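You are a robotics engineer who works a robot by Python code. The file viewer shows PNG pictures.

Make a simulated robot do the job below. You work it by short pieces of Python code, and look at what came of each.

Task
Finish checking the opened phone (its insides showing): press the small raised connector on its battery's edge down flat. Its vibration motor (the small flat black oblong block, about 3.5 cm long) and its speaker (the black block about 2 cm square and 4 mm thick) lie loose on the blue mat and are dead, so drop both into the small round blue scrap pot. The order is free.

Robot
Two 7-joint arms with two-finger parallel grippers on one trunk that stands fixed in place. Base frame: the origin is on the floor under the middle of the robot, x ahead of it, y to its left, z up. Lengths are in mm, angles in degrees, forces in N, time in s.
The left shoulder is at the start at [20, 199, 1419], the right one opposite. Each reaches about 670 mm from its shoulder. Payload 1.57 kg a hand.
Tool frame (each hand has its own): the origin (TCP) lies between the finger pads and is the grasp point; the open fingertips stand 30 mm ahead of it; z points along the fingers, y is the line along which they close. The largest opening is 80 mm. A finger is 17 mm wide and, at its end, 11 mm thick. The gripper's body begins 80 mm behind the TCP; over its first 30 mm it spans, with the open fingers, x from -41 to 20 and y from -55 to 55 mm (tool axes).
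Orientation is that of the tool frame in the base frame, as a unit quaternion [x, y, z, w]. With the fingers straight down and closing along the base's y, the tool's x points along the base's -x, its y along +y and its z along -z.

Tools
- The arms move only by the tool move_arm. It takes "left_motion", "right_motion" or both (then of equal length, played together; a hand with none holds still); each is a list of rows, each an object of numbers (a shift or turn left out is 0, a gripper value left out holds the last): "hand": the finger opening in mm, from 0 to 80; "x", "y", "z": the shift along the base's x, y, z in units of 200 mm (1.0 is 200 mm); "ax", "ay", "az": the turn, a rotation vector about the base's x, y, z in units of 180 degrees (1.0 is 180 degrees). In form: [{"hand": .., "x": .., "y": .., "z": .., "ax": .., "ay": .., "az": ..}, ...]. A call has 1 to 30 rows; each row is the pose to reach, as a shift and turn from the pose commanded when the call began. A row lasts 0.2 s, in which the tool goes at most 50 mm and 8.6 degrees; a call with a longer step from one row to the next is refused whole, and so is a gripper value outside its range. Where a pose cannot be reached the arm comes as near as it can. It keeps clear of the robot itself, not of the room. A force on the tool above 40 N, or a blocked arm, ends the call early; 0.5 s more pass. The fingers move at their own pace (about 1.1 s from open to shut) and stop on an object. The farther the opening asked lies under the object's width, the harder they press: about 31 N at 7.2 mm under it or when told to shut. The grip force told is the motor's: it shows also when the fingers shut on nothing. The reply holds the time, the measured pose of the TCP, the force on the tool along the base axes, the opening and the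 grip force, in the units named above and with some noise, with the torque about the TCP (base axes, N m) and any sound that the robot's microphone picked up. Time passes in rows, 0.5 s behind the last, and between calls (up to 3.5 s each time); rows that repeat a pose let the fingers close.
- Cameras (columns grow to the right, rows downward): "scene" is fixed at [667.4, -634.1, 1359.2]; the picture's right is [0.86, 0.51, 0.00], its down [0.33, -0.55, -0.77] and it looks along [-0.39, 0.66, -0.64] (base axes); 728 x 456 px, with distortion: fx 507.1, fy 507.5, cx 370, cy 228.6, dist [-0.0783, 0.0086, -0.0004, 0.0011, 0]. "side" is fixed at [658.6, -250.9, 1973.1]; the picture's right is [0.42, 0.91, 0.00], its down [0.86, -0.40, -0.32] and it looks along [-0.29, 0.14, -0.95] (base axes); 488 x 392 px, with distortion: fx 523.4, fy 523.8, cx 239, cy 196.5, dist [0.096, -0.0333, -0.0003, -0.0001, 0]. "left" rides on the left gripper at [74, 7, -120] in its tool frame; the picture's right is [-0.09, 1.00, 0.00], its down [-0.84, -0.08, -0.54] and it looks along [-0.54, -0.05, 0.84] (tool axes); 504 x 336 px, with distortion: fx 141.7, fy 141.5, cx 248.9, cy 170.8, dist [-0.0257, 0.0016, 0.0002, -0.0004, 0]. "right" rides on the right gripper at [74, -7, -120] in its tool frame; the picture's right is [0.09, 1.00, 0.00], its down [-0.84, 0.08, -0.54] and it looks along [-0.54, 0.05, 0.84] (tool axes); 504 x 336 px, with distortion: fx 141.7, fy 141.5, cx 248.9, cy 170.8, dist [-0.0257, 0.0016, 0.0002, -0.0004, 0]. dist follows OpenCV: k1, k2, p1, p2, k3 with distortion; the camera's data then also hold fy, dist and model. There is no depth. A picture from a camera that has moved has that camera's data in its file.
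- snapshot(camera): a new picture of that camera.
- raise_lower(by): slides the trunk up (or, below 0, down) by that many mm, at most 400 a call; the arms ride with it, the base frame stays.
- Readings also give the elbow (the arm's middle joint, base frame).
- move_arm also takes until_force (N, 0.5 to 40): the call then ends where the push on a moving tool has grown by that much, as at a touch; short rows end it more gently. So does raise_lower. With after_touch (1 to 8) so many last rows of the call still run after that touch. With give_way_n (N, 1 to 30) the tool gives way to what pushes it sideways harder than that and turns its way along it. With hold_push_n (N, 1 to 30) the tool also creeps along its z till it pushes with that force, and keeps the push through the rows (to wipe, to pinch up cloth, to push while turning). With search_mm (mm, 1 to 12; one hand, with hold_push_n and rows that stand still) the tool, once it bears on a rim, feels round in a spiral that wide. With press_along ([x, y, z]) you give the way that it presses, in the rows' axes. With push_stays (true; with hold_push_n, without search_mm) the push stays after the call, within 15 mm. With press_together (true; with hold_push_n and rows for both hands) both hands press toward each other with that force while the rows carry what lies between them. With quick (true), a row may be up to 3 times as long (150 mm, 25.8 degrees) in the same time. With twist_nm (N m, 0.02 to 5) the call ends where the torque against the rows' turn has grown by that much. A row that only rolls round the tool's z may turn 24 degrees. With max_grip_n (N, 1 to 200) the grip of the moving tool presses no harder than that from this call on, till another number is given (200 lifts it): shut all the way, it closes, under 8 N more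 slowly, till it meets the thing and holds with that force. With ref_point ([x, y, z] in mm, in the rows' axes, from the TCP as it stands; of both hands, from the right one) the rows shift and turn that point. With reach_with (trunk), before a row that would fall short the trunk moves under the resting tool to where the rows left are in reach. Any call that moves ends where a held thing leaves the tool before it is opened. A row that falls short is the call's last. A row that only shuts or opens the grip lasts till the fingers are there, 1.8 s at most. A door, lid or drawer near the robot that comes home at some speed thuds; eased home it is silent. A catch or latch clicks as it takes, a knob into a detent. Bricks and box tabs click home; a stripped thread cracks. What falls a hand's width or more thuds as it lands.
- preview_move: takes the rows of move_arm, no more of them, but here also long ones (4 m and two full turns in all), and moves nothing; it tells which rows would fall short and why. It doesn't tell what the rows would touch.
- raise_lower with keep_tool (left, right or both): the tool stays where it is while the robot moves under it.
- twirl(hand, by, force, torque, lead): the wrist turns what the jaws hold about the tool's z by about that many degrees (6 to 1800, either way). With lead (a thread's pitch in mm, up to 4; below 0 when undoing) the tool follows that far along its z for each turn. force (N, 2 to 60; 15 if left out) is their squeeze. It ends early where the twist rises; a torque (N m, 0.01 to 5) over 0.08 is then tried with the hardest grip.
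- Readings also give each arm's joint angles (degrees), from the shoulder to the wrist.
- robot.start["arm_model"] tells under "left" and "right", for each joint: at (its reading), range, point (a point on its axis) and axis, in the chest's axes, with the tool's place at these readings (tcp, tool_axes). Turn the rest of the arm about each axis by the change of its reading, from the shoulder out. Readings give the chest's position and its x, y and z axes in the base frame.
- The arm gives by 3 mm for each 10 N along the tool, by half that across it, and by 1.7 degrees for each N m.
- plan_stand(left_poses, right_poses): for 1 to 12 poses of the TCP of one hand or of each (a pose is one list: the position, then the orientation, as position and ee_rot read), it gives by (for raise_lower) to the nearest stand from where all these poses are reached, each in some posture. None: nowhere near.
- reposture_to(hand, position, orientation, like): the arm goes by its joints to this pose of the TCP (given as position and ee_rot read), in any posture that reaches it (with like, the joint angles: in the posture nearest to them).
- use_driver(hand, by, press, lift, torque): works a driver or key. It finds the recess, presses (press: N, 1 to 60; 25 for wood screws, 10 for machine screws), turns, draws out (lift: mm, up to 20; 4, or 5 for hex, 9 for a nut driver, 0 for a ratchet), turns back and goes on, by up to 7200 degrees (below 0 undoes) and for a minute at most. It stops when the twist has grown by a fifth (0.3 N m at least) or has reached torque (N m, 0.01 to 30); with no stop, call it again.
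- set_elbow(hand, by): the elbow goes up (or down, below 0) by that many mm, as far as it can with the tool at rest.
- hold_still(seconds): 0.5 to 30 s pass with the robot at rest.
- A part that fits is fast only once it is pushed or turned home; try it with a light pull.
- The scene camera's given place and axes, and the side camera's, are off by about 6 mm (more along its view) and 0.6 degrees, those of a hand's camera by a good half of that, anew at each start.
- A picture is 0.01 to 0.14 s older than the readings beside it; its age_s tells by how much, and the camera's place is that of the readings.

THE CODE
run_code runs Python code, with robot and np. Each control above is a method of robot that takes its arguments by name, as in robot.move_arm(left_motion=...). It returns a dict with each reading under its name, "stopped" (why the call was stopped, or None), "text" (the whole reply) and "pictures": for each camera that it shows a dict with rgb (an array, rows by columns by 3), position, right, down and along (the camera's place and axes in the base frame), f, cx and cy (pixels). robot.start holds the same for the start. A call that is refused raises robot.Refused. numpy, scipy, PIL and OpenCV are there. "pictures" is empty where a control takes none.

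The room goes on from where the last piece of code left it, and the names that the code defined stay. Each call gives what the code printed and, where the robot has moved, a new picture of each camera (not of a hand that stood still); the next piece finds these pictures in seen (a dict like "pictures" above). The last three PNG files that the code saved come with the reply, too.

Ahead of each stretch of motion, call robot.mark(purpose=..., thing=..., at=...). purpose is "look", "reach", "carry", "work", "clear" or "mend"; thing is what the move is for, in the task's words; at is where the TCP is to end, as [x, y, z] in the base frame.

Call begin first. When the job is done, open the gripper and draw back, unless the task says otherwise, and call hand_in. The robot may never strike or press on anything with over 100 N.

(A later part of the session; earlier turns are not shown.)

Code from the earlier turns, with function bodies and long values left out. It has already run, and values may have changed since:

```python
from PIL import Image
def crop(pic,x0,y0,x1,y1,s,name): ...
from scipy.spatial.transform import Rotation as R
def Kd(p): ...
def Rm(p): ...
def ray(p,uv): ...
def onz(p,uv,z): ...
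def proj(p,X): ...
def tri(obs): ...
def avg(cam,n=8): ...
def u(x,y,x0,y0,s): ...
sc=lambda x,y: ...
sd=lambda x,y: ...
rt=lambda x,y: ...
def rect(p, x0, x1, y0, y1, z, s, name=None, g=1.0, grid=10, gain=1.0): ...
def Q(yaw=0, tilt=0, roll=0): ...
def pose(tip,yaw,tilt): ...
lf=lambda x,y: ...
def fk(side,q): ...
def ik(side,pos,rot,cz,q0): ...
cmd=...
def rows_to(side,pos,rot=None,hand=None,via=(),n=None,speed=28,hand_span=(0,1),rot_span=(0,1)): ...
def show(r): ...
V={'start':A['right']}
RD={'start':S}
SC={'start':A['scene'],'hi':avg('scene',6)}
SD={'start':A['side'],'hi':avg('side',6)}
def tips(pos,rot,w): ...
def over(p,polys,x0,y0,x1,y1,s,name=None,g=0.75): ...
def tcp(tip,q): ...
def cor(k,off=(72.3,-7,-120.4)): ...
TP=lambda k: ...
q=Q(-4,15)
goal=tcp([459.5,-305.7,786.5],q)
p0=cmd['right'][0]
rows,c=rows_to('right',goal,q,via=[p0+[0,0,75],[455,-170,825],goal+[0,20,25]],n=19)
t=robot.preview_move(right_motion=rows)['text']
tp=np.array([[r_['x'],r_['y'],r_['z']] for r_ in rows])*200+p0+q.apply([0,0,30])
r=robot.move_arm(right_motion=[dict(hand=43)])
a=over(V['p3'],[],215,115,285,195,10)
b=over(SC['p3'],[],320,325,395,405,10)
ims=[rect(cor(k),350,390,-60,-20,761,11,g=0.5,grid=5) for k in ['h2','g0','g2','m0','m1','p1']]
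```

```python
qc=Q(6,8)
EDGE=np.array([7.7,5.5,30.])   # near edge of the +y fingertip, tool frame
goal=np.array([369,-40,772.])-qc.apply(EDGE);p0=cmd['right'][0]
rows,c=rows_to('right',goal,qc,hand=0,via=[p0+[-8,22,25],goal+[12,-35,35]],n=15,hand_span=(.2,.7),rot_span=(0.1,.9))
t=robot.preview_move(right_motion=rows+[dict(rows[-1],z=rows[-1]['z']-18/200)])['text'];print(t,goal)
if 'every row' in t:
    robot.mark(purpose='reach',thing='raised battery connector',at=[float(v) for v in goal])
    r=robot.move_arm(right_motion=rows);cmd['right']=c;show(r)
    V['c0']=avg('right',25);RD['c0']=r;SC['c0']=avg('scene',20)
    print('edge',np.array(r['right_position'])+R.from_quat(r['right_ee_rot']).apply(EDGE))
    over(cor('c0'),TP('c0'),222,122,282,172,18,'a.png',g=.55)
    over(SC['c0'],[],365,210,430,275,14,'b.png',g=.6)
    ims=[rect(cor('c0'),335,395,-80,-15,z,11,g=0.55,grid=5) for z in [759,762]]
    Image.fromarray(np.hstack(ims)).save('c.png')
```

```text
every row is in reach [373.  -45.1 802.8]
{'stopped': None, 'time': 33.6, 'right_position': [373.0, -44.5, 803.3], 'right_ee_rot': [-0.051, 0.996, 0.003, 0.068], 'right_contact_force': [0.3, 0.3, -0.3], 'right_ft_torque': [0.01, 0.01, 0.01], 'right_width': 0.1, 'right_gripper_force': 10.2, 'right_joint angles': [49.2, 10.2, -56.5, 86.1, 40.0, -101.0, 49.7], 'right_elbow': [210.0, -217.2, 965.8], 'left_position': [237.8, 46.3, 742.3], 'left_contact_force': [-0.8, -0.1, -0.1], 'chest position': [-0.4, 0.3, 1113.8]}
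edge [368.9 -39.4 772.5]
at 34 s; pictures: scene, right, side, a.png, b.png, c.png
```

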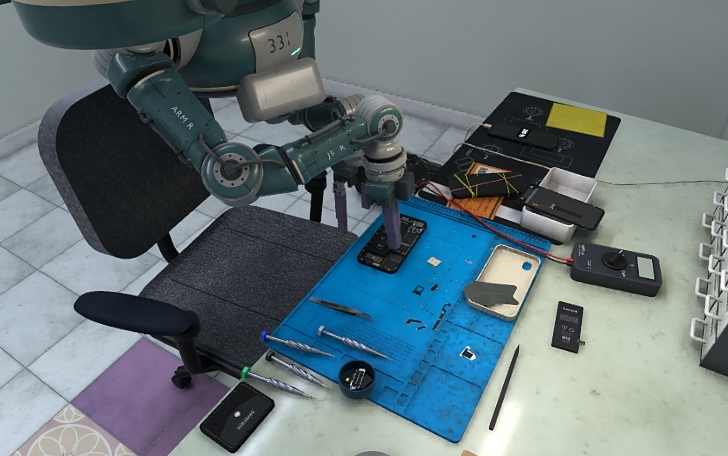

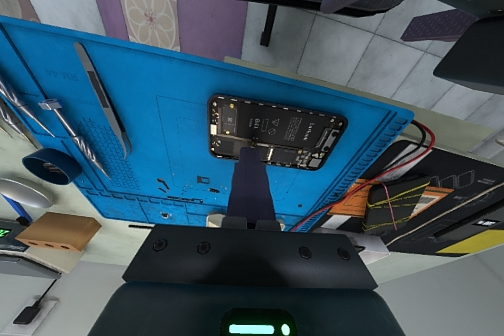

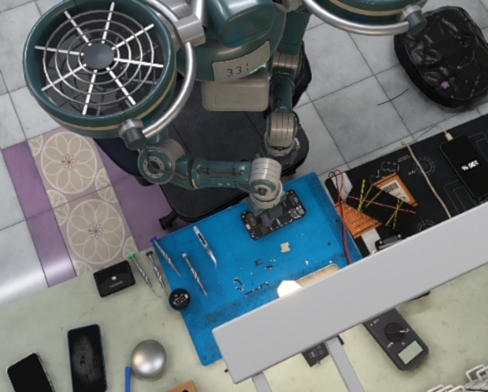

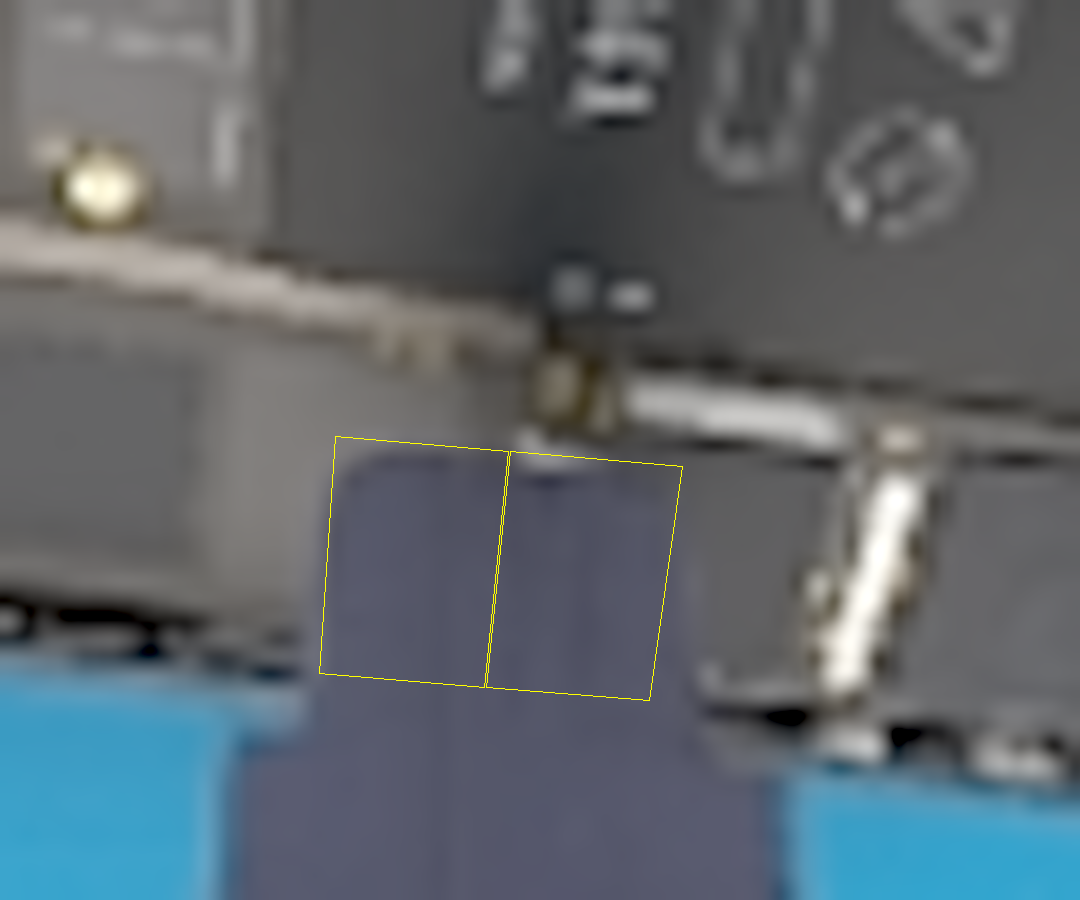

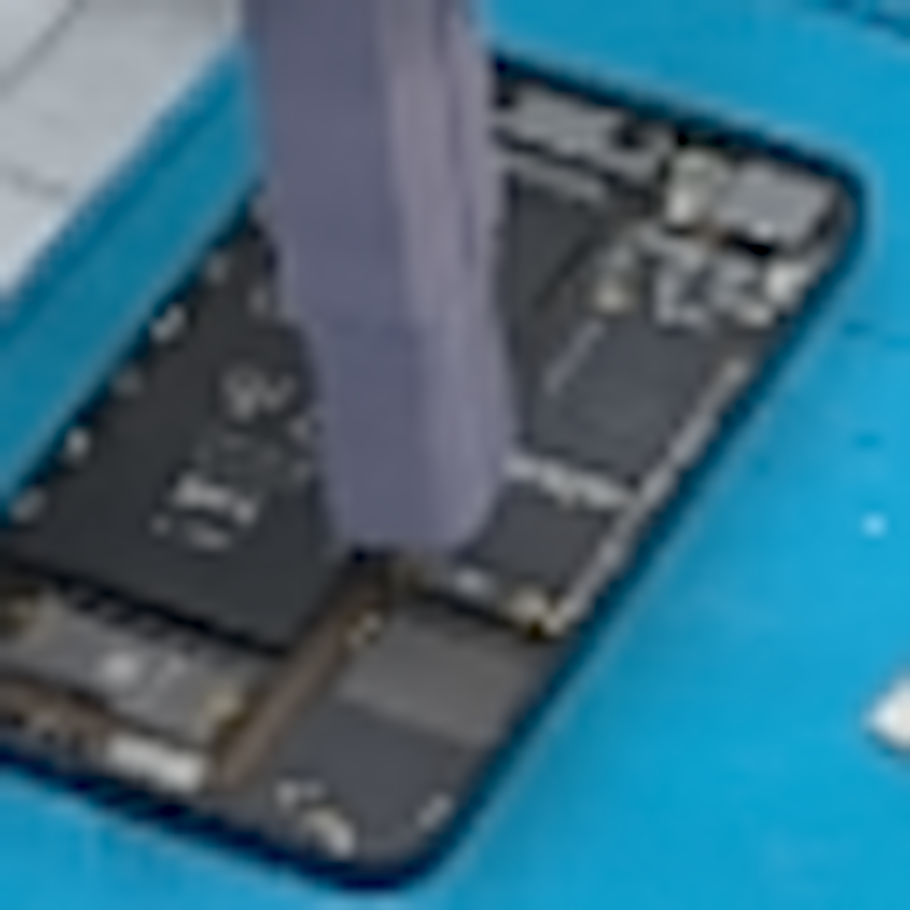

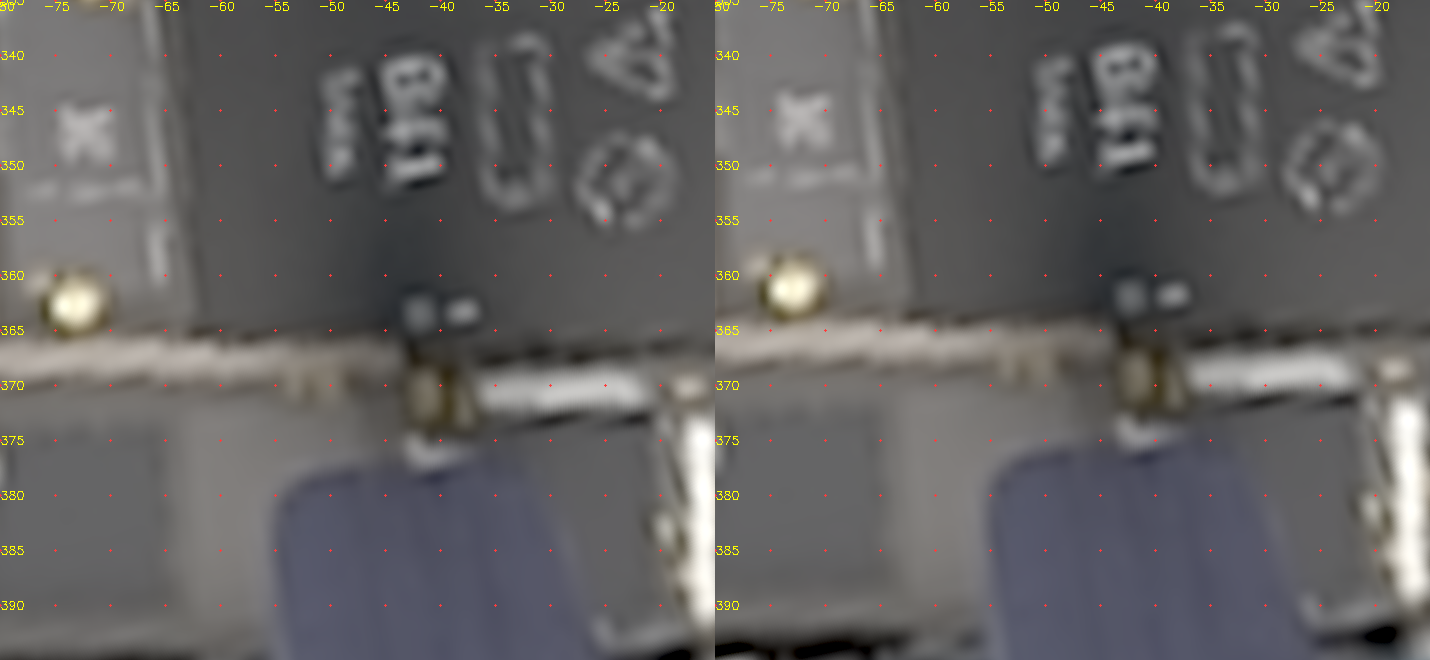

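```python
dz=[1.5,4,6.5,8.3,9.5,10.5]+list(np.arange(11.3,18.2,0.7))
dx=[-.5,-1.1,-1.3]+[-1.3]*30
rows=[dict(x=dx[i]/200,y=-0.3/200,z=-float(d)/200) for i,d in enumerate(dz)]
robot.mark(purpose='work',thing='raised battery connector',at=[371.7,-45.4,789.5])
r=robot.move_arm(right_motion=rows,until_force=8);print(r['text'])
print('edge',np.array(r['right_position'])+R.from_quat(r['right_ee_rot']).apply(EDGE))
cmd['right'][0]=cmd['right'][0]+[-1.3,-.3,0];cmd['right'][0][2]=r['right_position'][2]
V['c1']=avg('right',25);RD['c1']=r;SC['c1']=avg('scene',20)
over(cor('c1'),[],222,122,282,172,18,'a.png',g=.5)
over(SC['c1'],[],365,210,430,275,14,'b.png',g=.6)
rect(cor('c1'),335,395,-80,-15,759,13,'c.png',g=0.5,grid=5)
```

```text
time: 37.6
left_position: [237.8, 46.3, 742.3]
left_ee_rot: [0.0, 1.0, 0.0, 0.0]
left_contact_force: [-0.1, -0.2, -0.3]
left_ft_torque: [0.0, -0.02, -0.01]
left_width: 80.2
left_gripper_force: 0.0
left_joint angles: [2.4, -9.0, -30.5, 108.9, -7.2, -115.4, 27.9]
left_elbow: [52.7, 145.2, 879.9]
right_position: [372.6, -44.0, 788.4]
right_ee_rot: [-0.051, 0.996, 0.003, 0.068]
right_contact_force: [-0.3, -0.7, 1.2]
right_ft_torque: [0.0, 0.0, -0.02]
right_width: 0.1
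right_gripper_force: 10.4
right_joint angles: [47.7, 10.2, -57.3, 84.6, 38.8, -98.6, 49.2]
right_elbow: [209.6, -217.9, 962.5]
right joints allow a turn about the tool's z of: [150.0, -240.0]
trunk travel left (down, up): [-488.0, 752.0]
chest position: [-0.4, 0.3, 1113.8]
chest axes: [[1.0, 0.0, 0.0], [0.0, 1.0, -0.0001], [0.0, 0.0001, 1.0]]
stopped in row 16 (right hand): the force on the tool changed by as much as was asked; the commanded pose now lies on the row's line, as far along as the tool got
edge [368.5 -38.9 757.6]
at 38 s; pictures: scene, right, side, a.png, b.png, c.png
```

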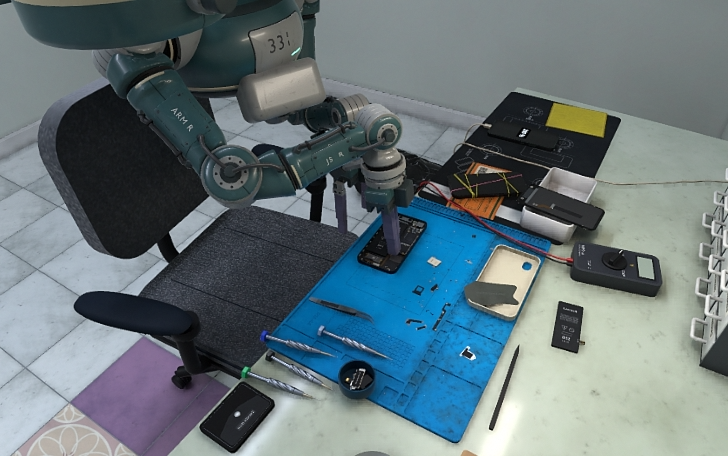

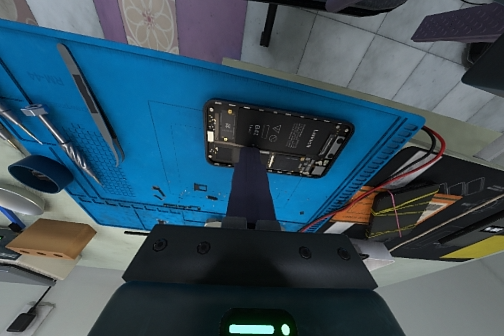

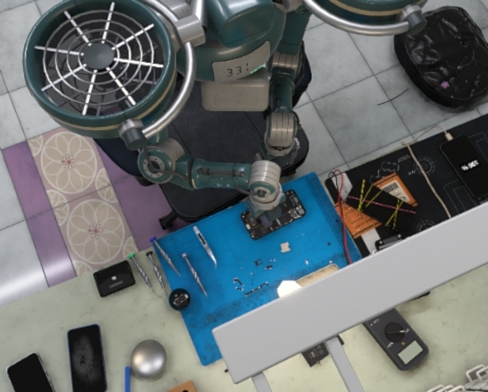

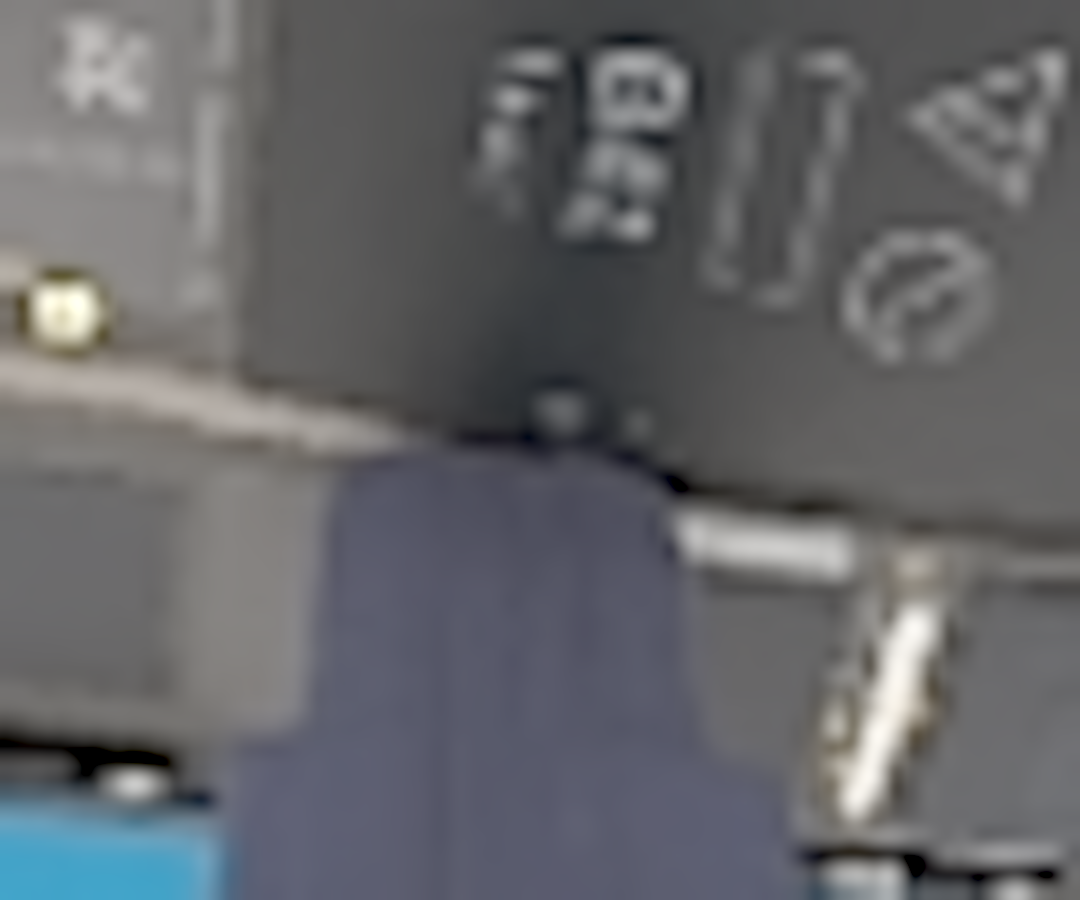

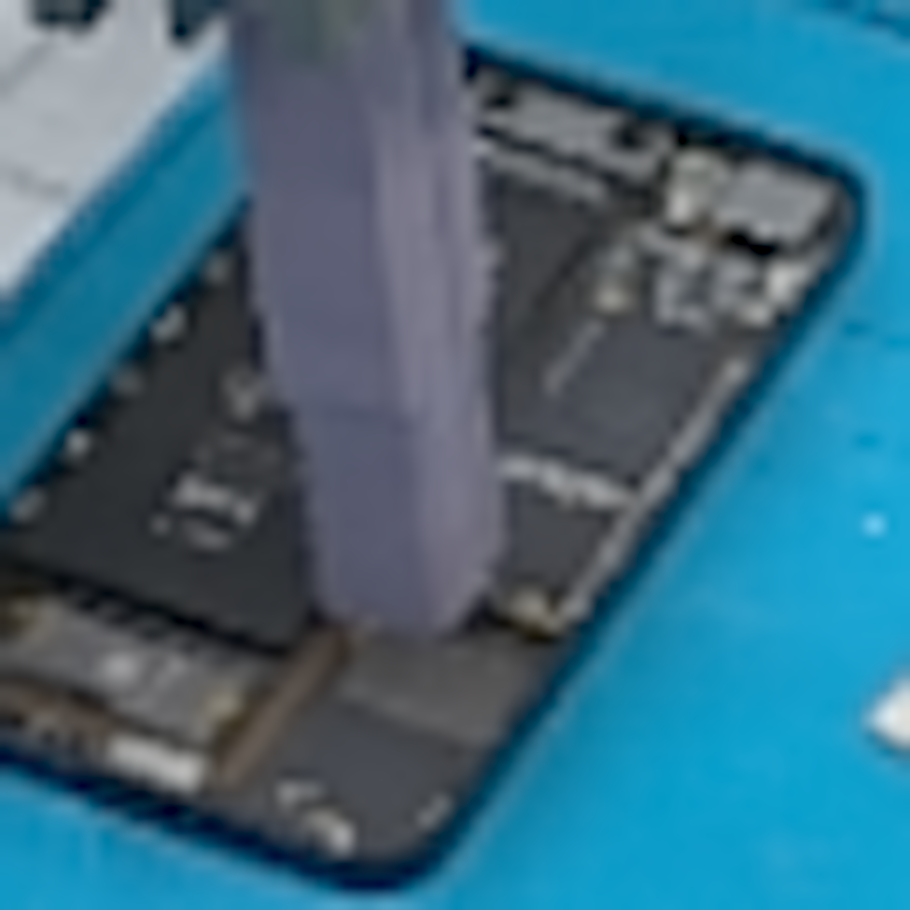

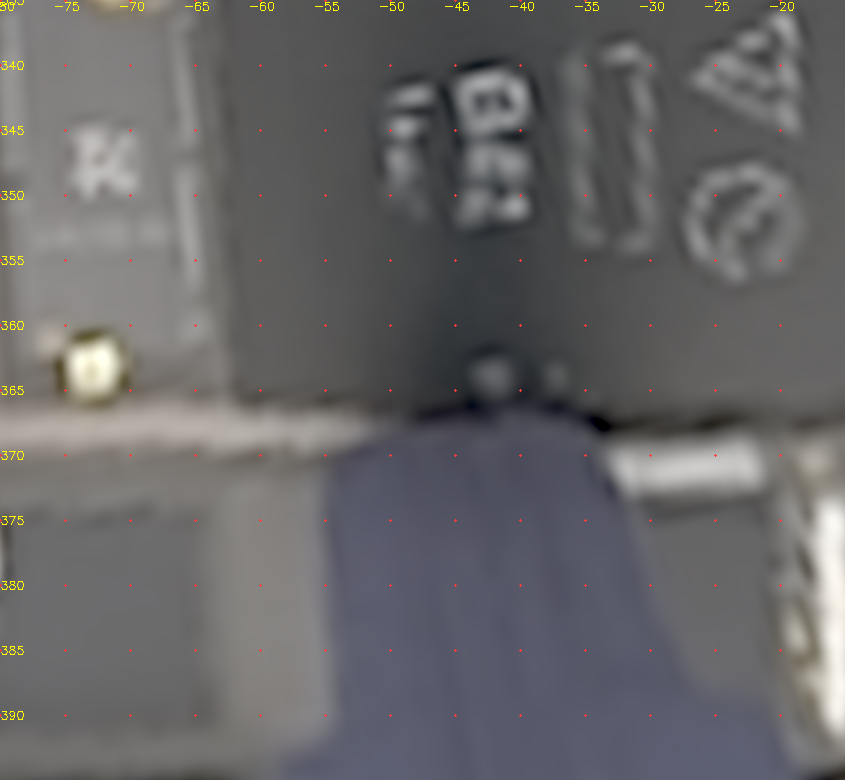

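```python
goal=cmd['right'][0]+[2,-3,27]
rows,c=rows_to('right',goal,via=[cmd['right'][0]+[0,0,15]],n=4)
robot.mark(purpose='clear',thing='battery connector',at=[float(v) for v in goal])
r=robot.move_arm(right_motion=rows);cmd['right']=c;show(r);print(r['text'].split('chest axes')[1])
V['c2']=avg('right',30);RD['c2']=r;SC['c2']=avg('scene',30)
ims=[rect(cor(k),350,390,-60,-20,759,16,g=0.5,grid=5) for k in ['c0','c2']]
Image.fromarray(np.hstack(ims)).save('a.png')
ims=[over(SC[k],[],380,236,408,264,26,g=.5) for k in ['p3','c2']]
Image.fromarray(np.hstack(ims)).save('b.png')
```

```text
{'stopped': None, 'time': 38.8, 'right_position': [374.9, -48.3, 815.5], 'right_ee_rot': [-0.05, 0.996, 0.003, 0.069], 'right_contact_force': [0.0, -0.6, -0.1], 'right_ft_torque': [0.04, 0.03, 0.02], 'right_width': 0.1, 'right_gripper_force': 10.2, 'right_joint angles': [50.2, 10.6, -55.3, 87.5, 40.9, -103.2, 49.7], 'right_elbow': [211.8, -221.3, 968.6], 'left_position': [237.8, 46.3, 742.3], 'left_contact_force': [-0.2, -0.4, 0.0], 'chest position': [-0.4, 0.3, 1113.8]}
: [[1.0, 0.0, 0.0001], [0.0, 1.0, 0.0], [-0.0001, 0.0, 1.0]]
at 39 s; pictures: scene, right, side, a.png, b.png
```

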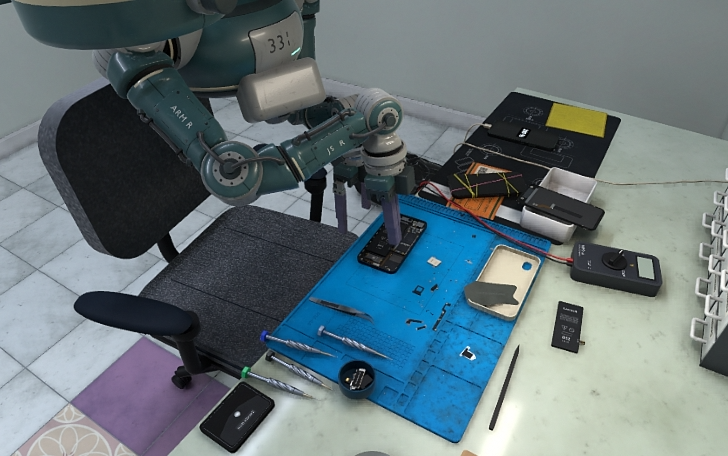

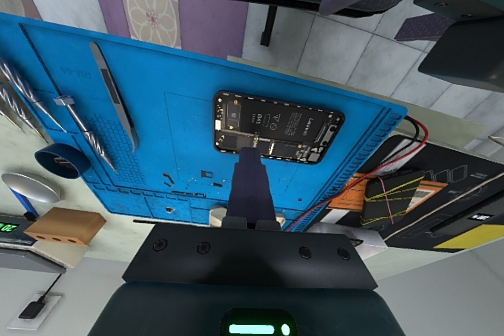

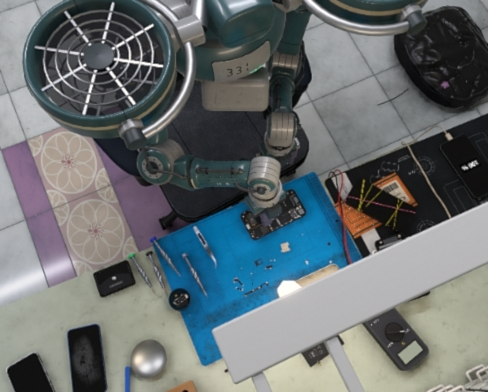

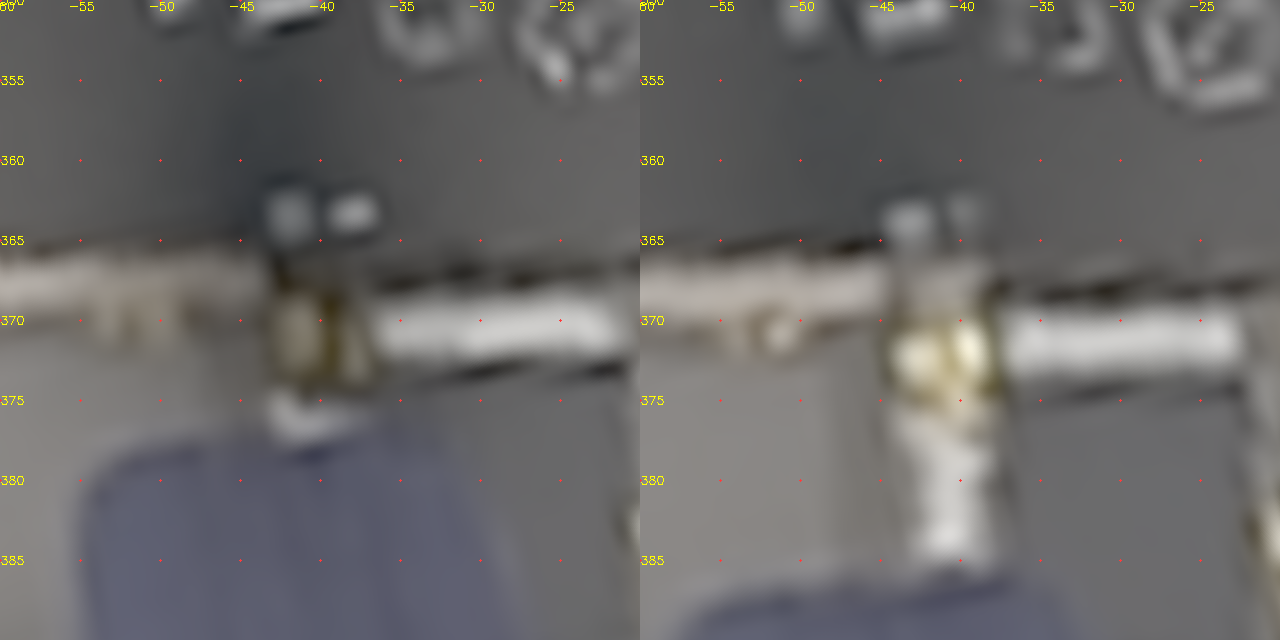

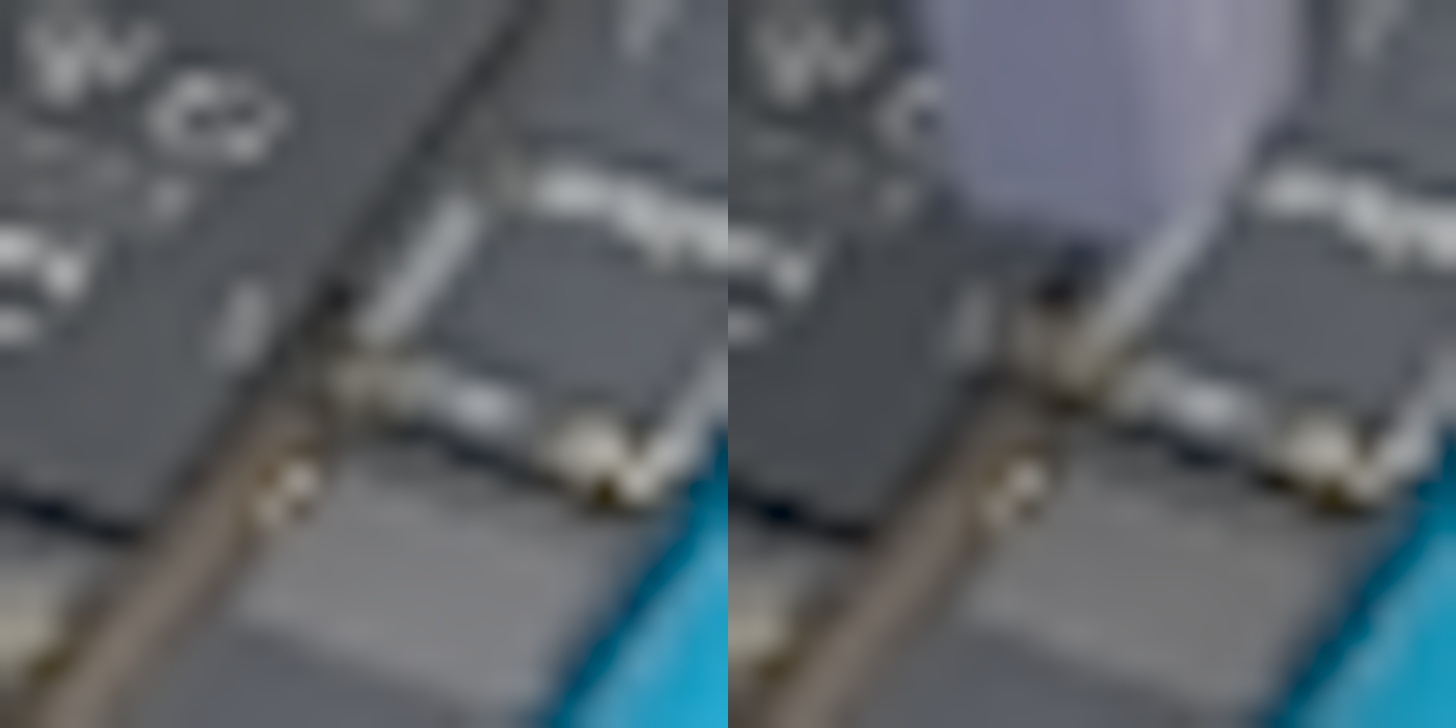

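```python
q=Q(6,14);goal=tcp([385,-190,838],q);p0=cmd['right'][0]
rows,c=rows_to('right',goal,q,hand=80,via=[p0+[2,-35,45]],n=10,hand_span=(0,.7))
t=robot.preview_move(right_motion=rows)['text'];print(t,goal)
if 'every row' in t:
    robot.mark(purpose='clear',thing='battery connector',at=[float(v) for v in goal])
    r=robot.move_arm(right_motion=rows);cmd['right']=c;show(r)
    V['e']=avg('right',30);RD['e']=r;SC['e']=avg('scene',30);SD['e']=avg('side',20)
    print([ (k,cor(k)['position']) for k in ['h2','p1','e']])
    ims=[rect(cor(k),350,395,-62,-18,759,12,g=0.5,grid=5) for k in ['p1','c2','e']]
    Image.fromarray(np.hstack(ims)).save('a.png')
    ims=[over(SC[k],[],380,236,408,264,26,g=.5) for k in ['p3','e']]
    Image.fromarray(np.hstack(ims)).save('b.png')
    ims=[over(SC[k],[],235,180,560,450,2.5,g=.8) for k in ['start','e']]
    Image.fromarray(np.hstack(ims)).save('c.png')
```

```text
every row is in reach [ 377.8 -190.8  867.1]
{'stopped': None, 'time': 41.2, 'right_position': [376.3, -191.8, 867.0], 'right_ee_rot': [-0.052, 0.991, 0.007, 0.122], 'right_contact_force': [-0.1, -0.1, -0.3], 'right_ft_torque': [-0.01, -0.03, -0.01], 'right_width': 80.0, 'right_gripper_force': 0.0, 'right_joint angles': [52.1, 43.8, -50.5, 109.0, 57.5, -98.1, 43.9], 'right_elbow': [179.4, -353.4, 1014.6], 'left_position': [237.8, 46.4, 742.3], 'left_contact_force': [0.2, -0.3, 0.0], 'chest position': [-0.4, 0.3, 1113.9]}
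[('h2', array([ 258.5, -184.6,  947.6])), ('p1', array([ 354.6, -325.4,  918.9])), ('e', array([ 278.2, -209.3,  966.3]))]
at 41 s; pictures: scene, right, side, a.png, b.png, c.png
```

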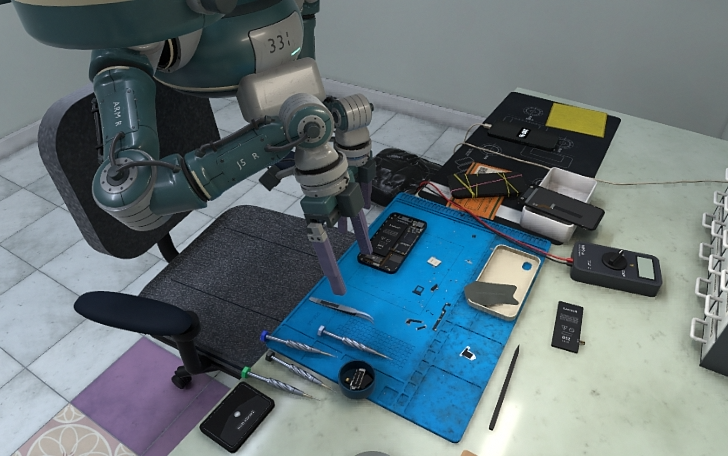

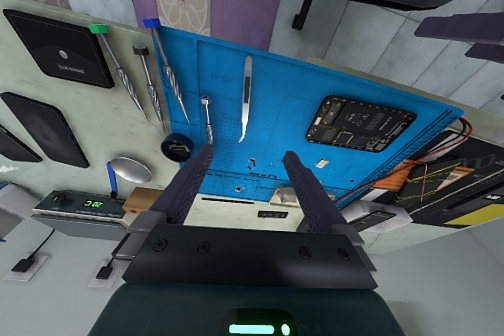

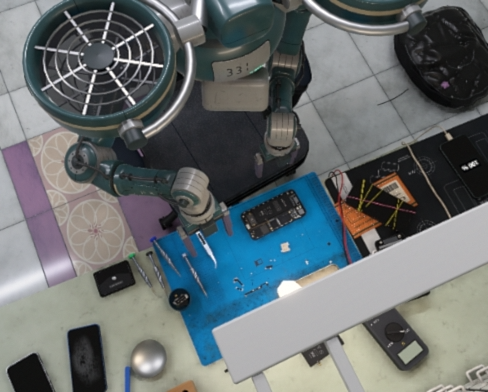

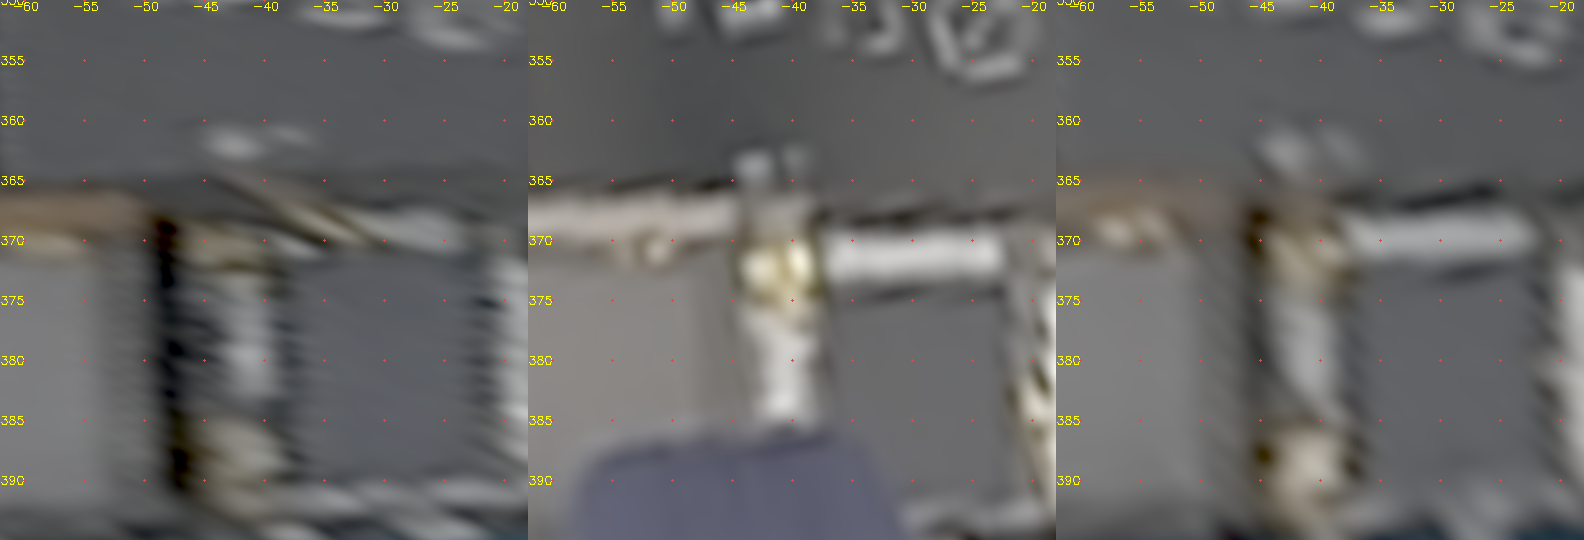

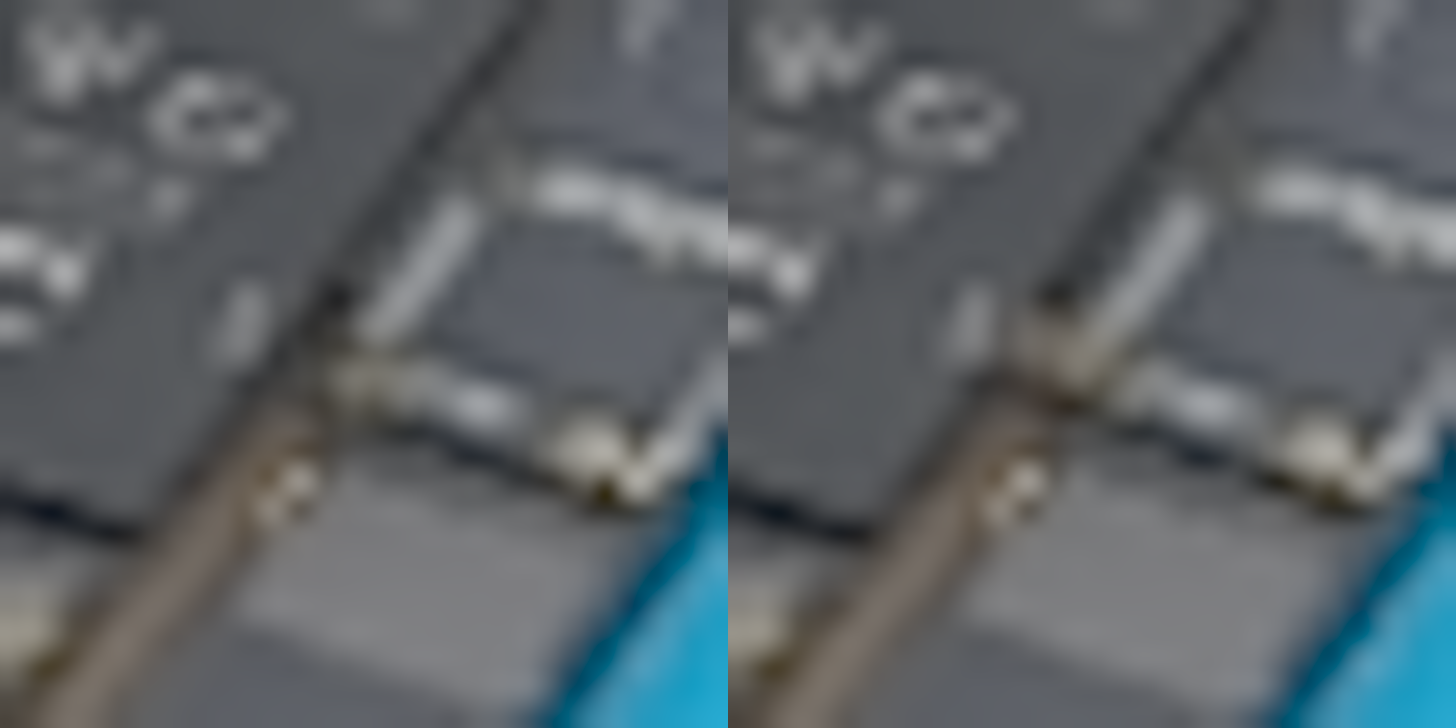

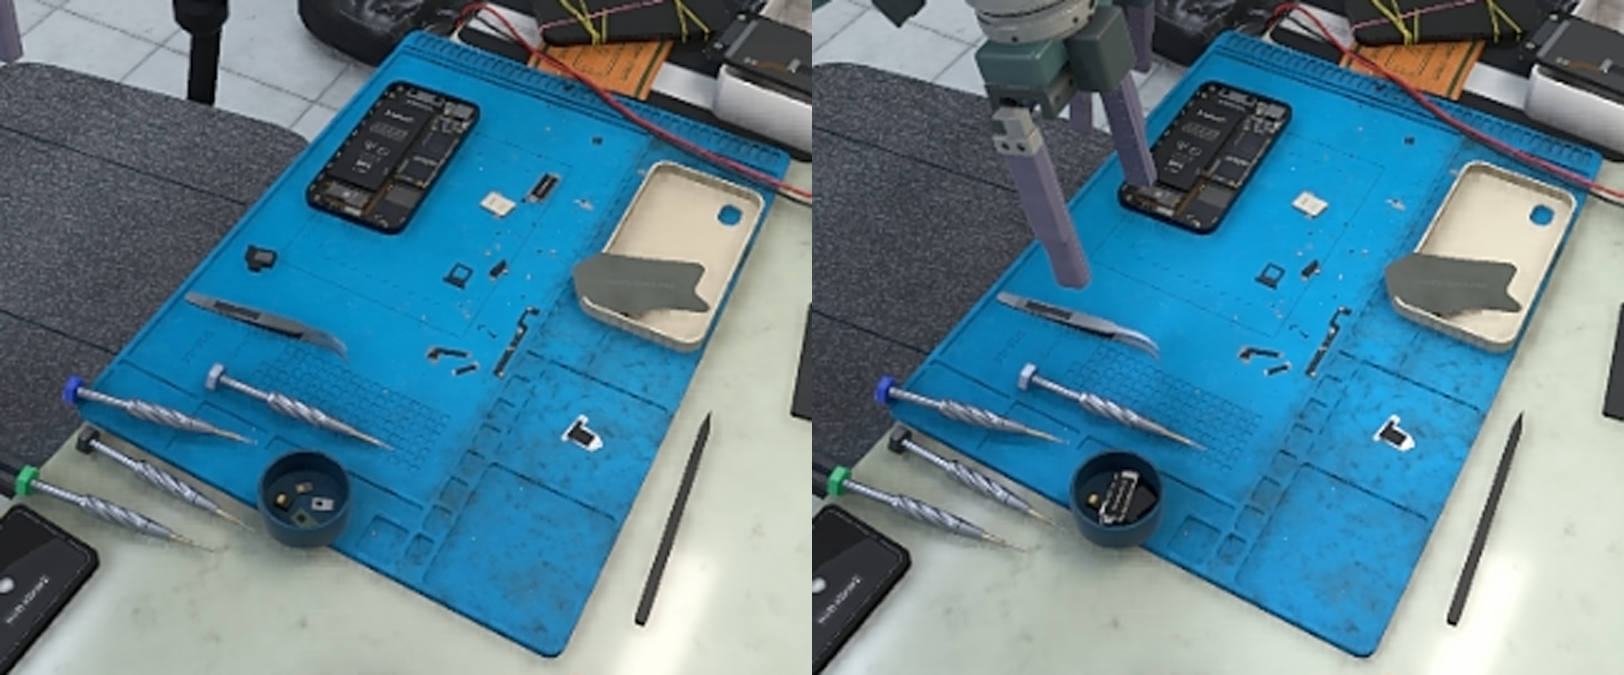

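```python
print('motor end +y',tri([(cor('p3'),u(492,262,215,115,10)),(SC['p3'],np.array(u(1122-700,447,320,325,10))+[1.5,0]))]))
print('motor end -y',tri([(cor('p3'),u(243,278,215,115,10)),(SC['p3'],np.array(u(1036-700,630,320,325,10))+[1.5,0]))]))
ims=[rect(p,540,590,-210,-160,754,8,g=0.7) for p in [SC['e'],cor('p3'),cor('m0'),cor('e')]]
Image.fromarray(np.hstack(ims)).save('a.png')
ims=[rect(p,415,490,-340,-265,768,7,g=0.6) for p in [SC['e'],SD['e'],cor('e')]]
Image.fromarray(np.hstack(ims)).save('b.png')
```

```text
Traceback (most recent call last):
  File "code24", line 2
    print('motor end +y',tri([(cor('p3'),u(492,262,215,115,10)),(SC['p3'],np.array(u(1122-700,447,320,325,10))+[1.5,0]))]))
                                                                                                                       ^
SyntaxError: closing parenthesis ')' does not match opening parenthesis '['
at 41 s; pictures: none, as the robot has not moved
```

```python
for nm,a,b in [('+y',(492,262),(422,447)),('-y',(243,278),(336,630))]:
    ua=u(*a,215,115,10);ub=np.array(u(*b,320,325,10))+[1.5,0]
    print('motor end',nm,tri([(cor('p3'),ua),(SC['p3'],ub)]))
ims=[rect(p,540,590,-210,-160,754,8,g=0.7) for p in [SC['e'],cor('p3'),cor('m0'),cor('e')]]
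Image.fromarray(np.hstack(ims)).save('a.png')
ims=[rect(p,415,490,-340,-265,768,7,g=0.6) for p in [SC['e'],SD['e'],cor('e')]]
Image.fromarray(np.hstack(ims)).save('b.png')
```

```text
motor end +y (array([ 453.6, -288.9,  769.1]), [array([-0.1, -0.1]), array([ 0.1, -0.1])])
motor end -y (array([ 458.1, -319.2,  768.1]), [array([0.1, 0.1]), array([-0.1,  0. ])])
at 41 s; pictures: a.png, b.png
```

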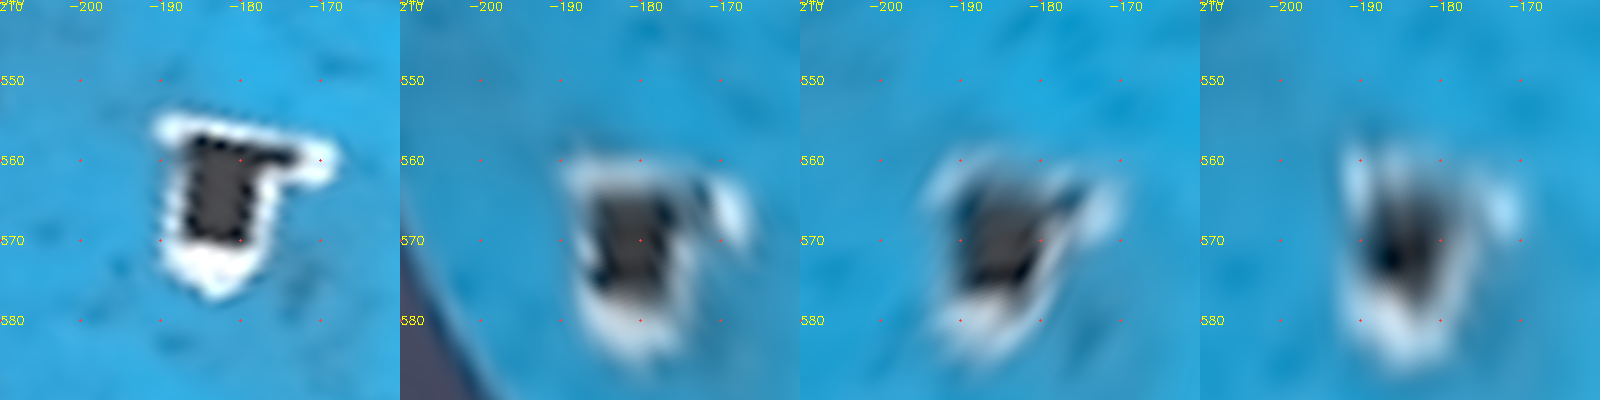

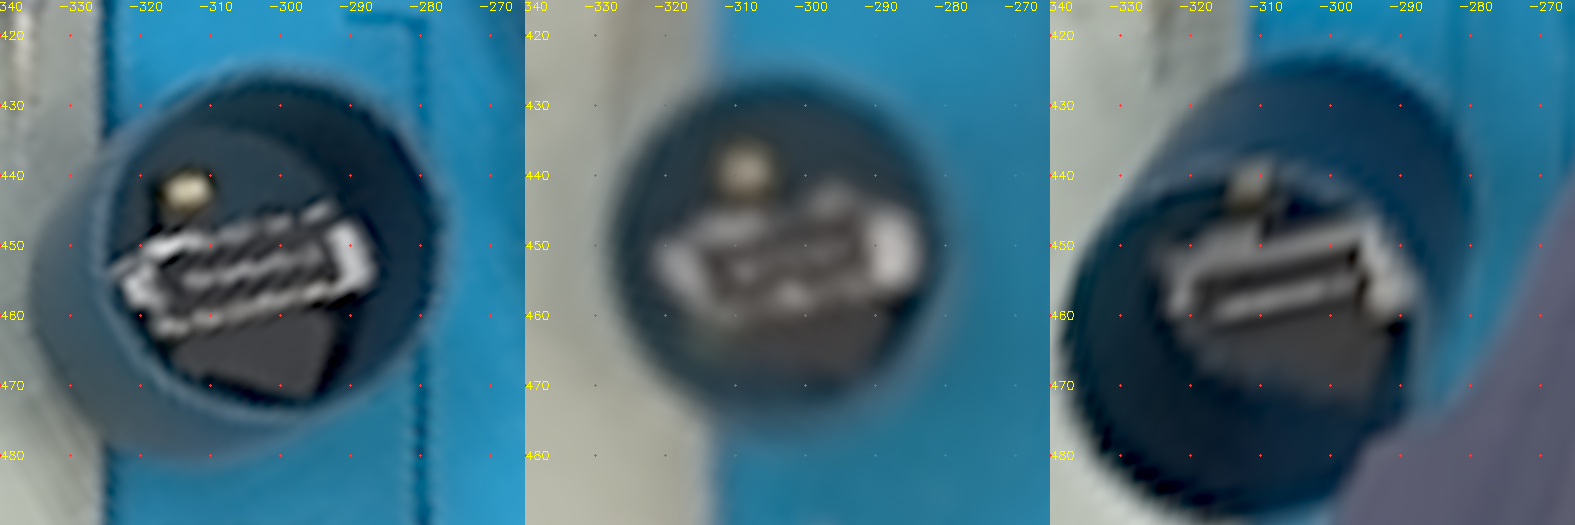

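Request:
hand_in()

```text
Handed in.
```

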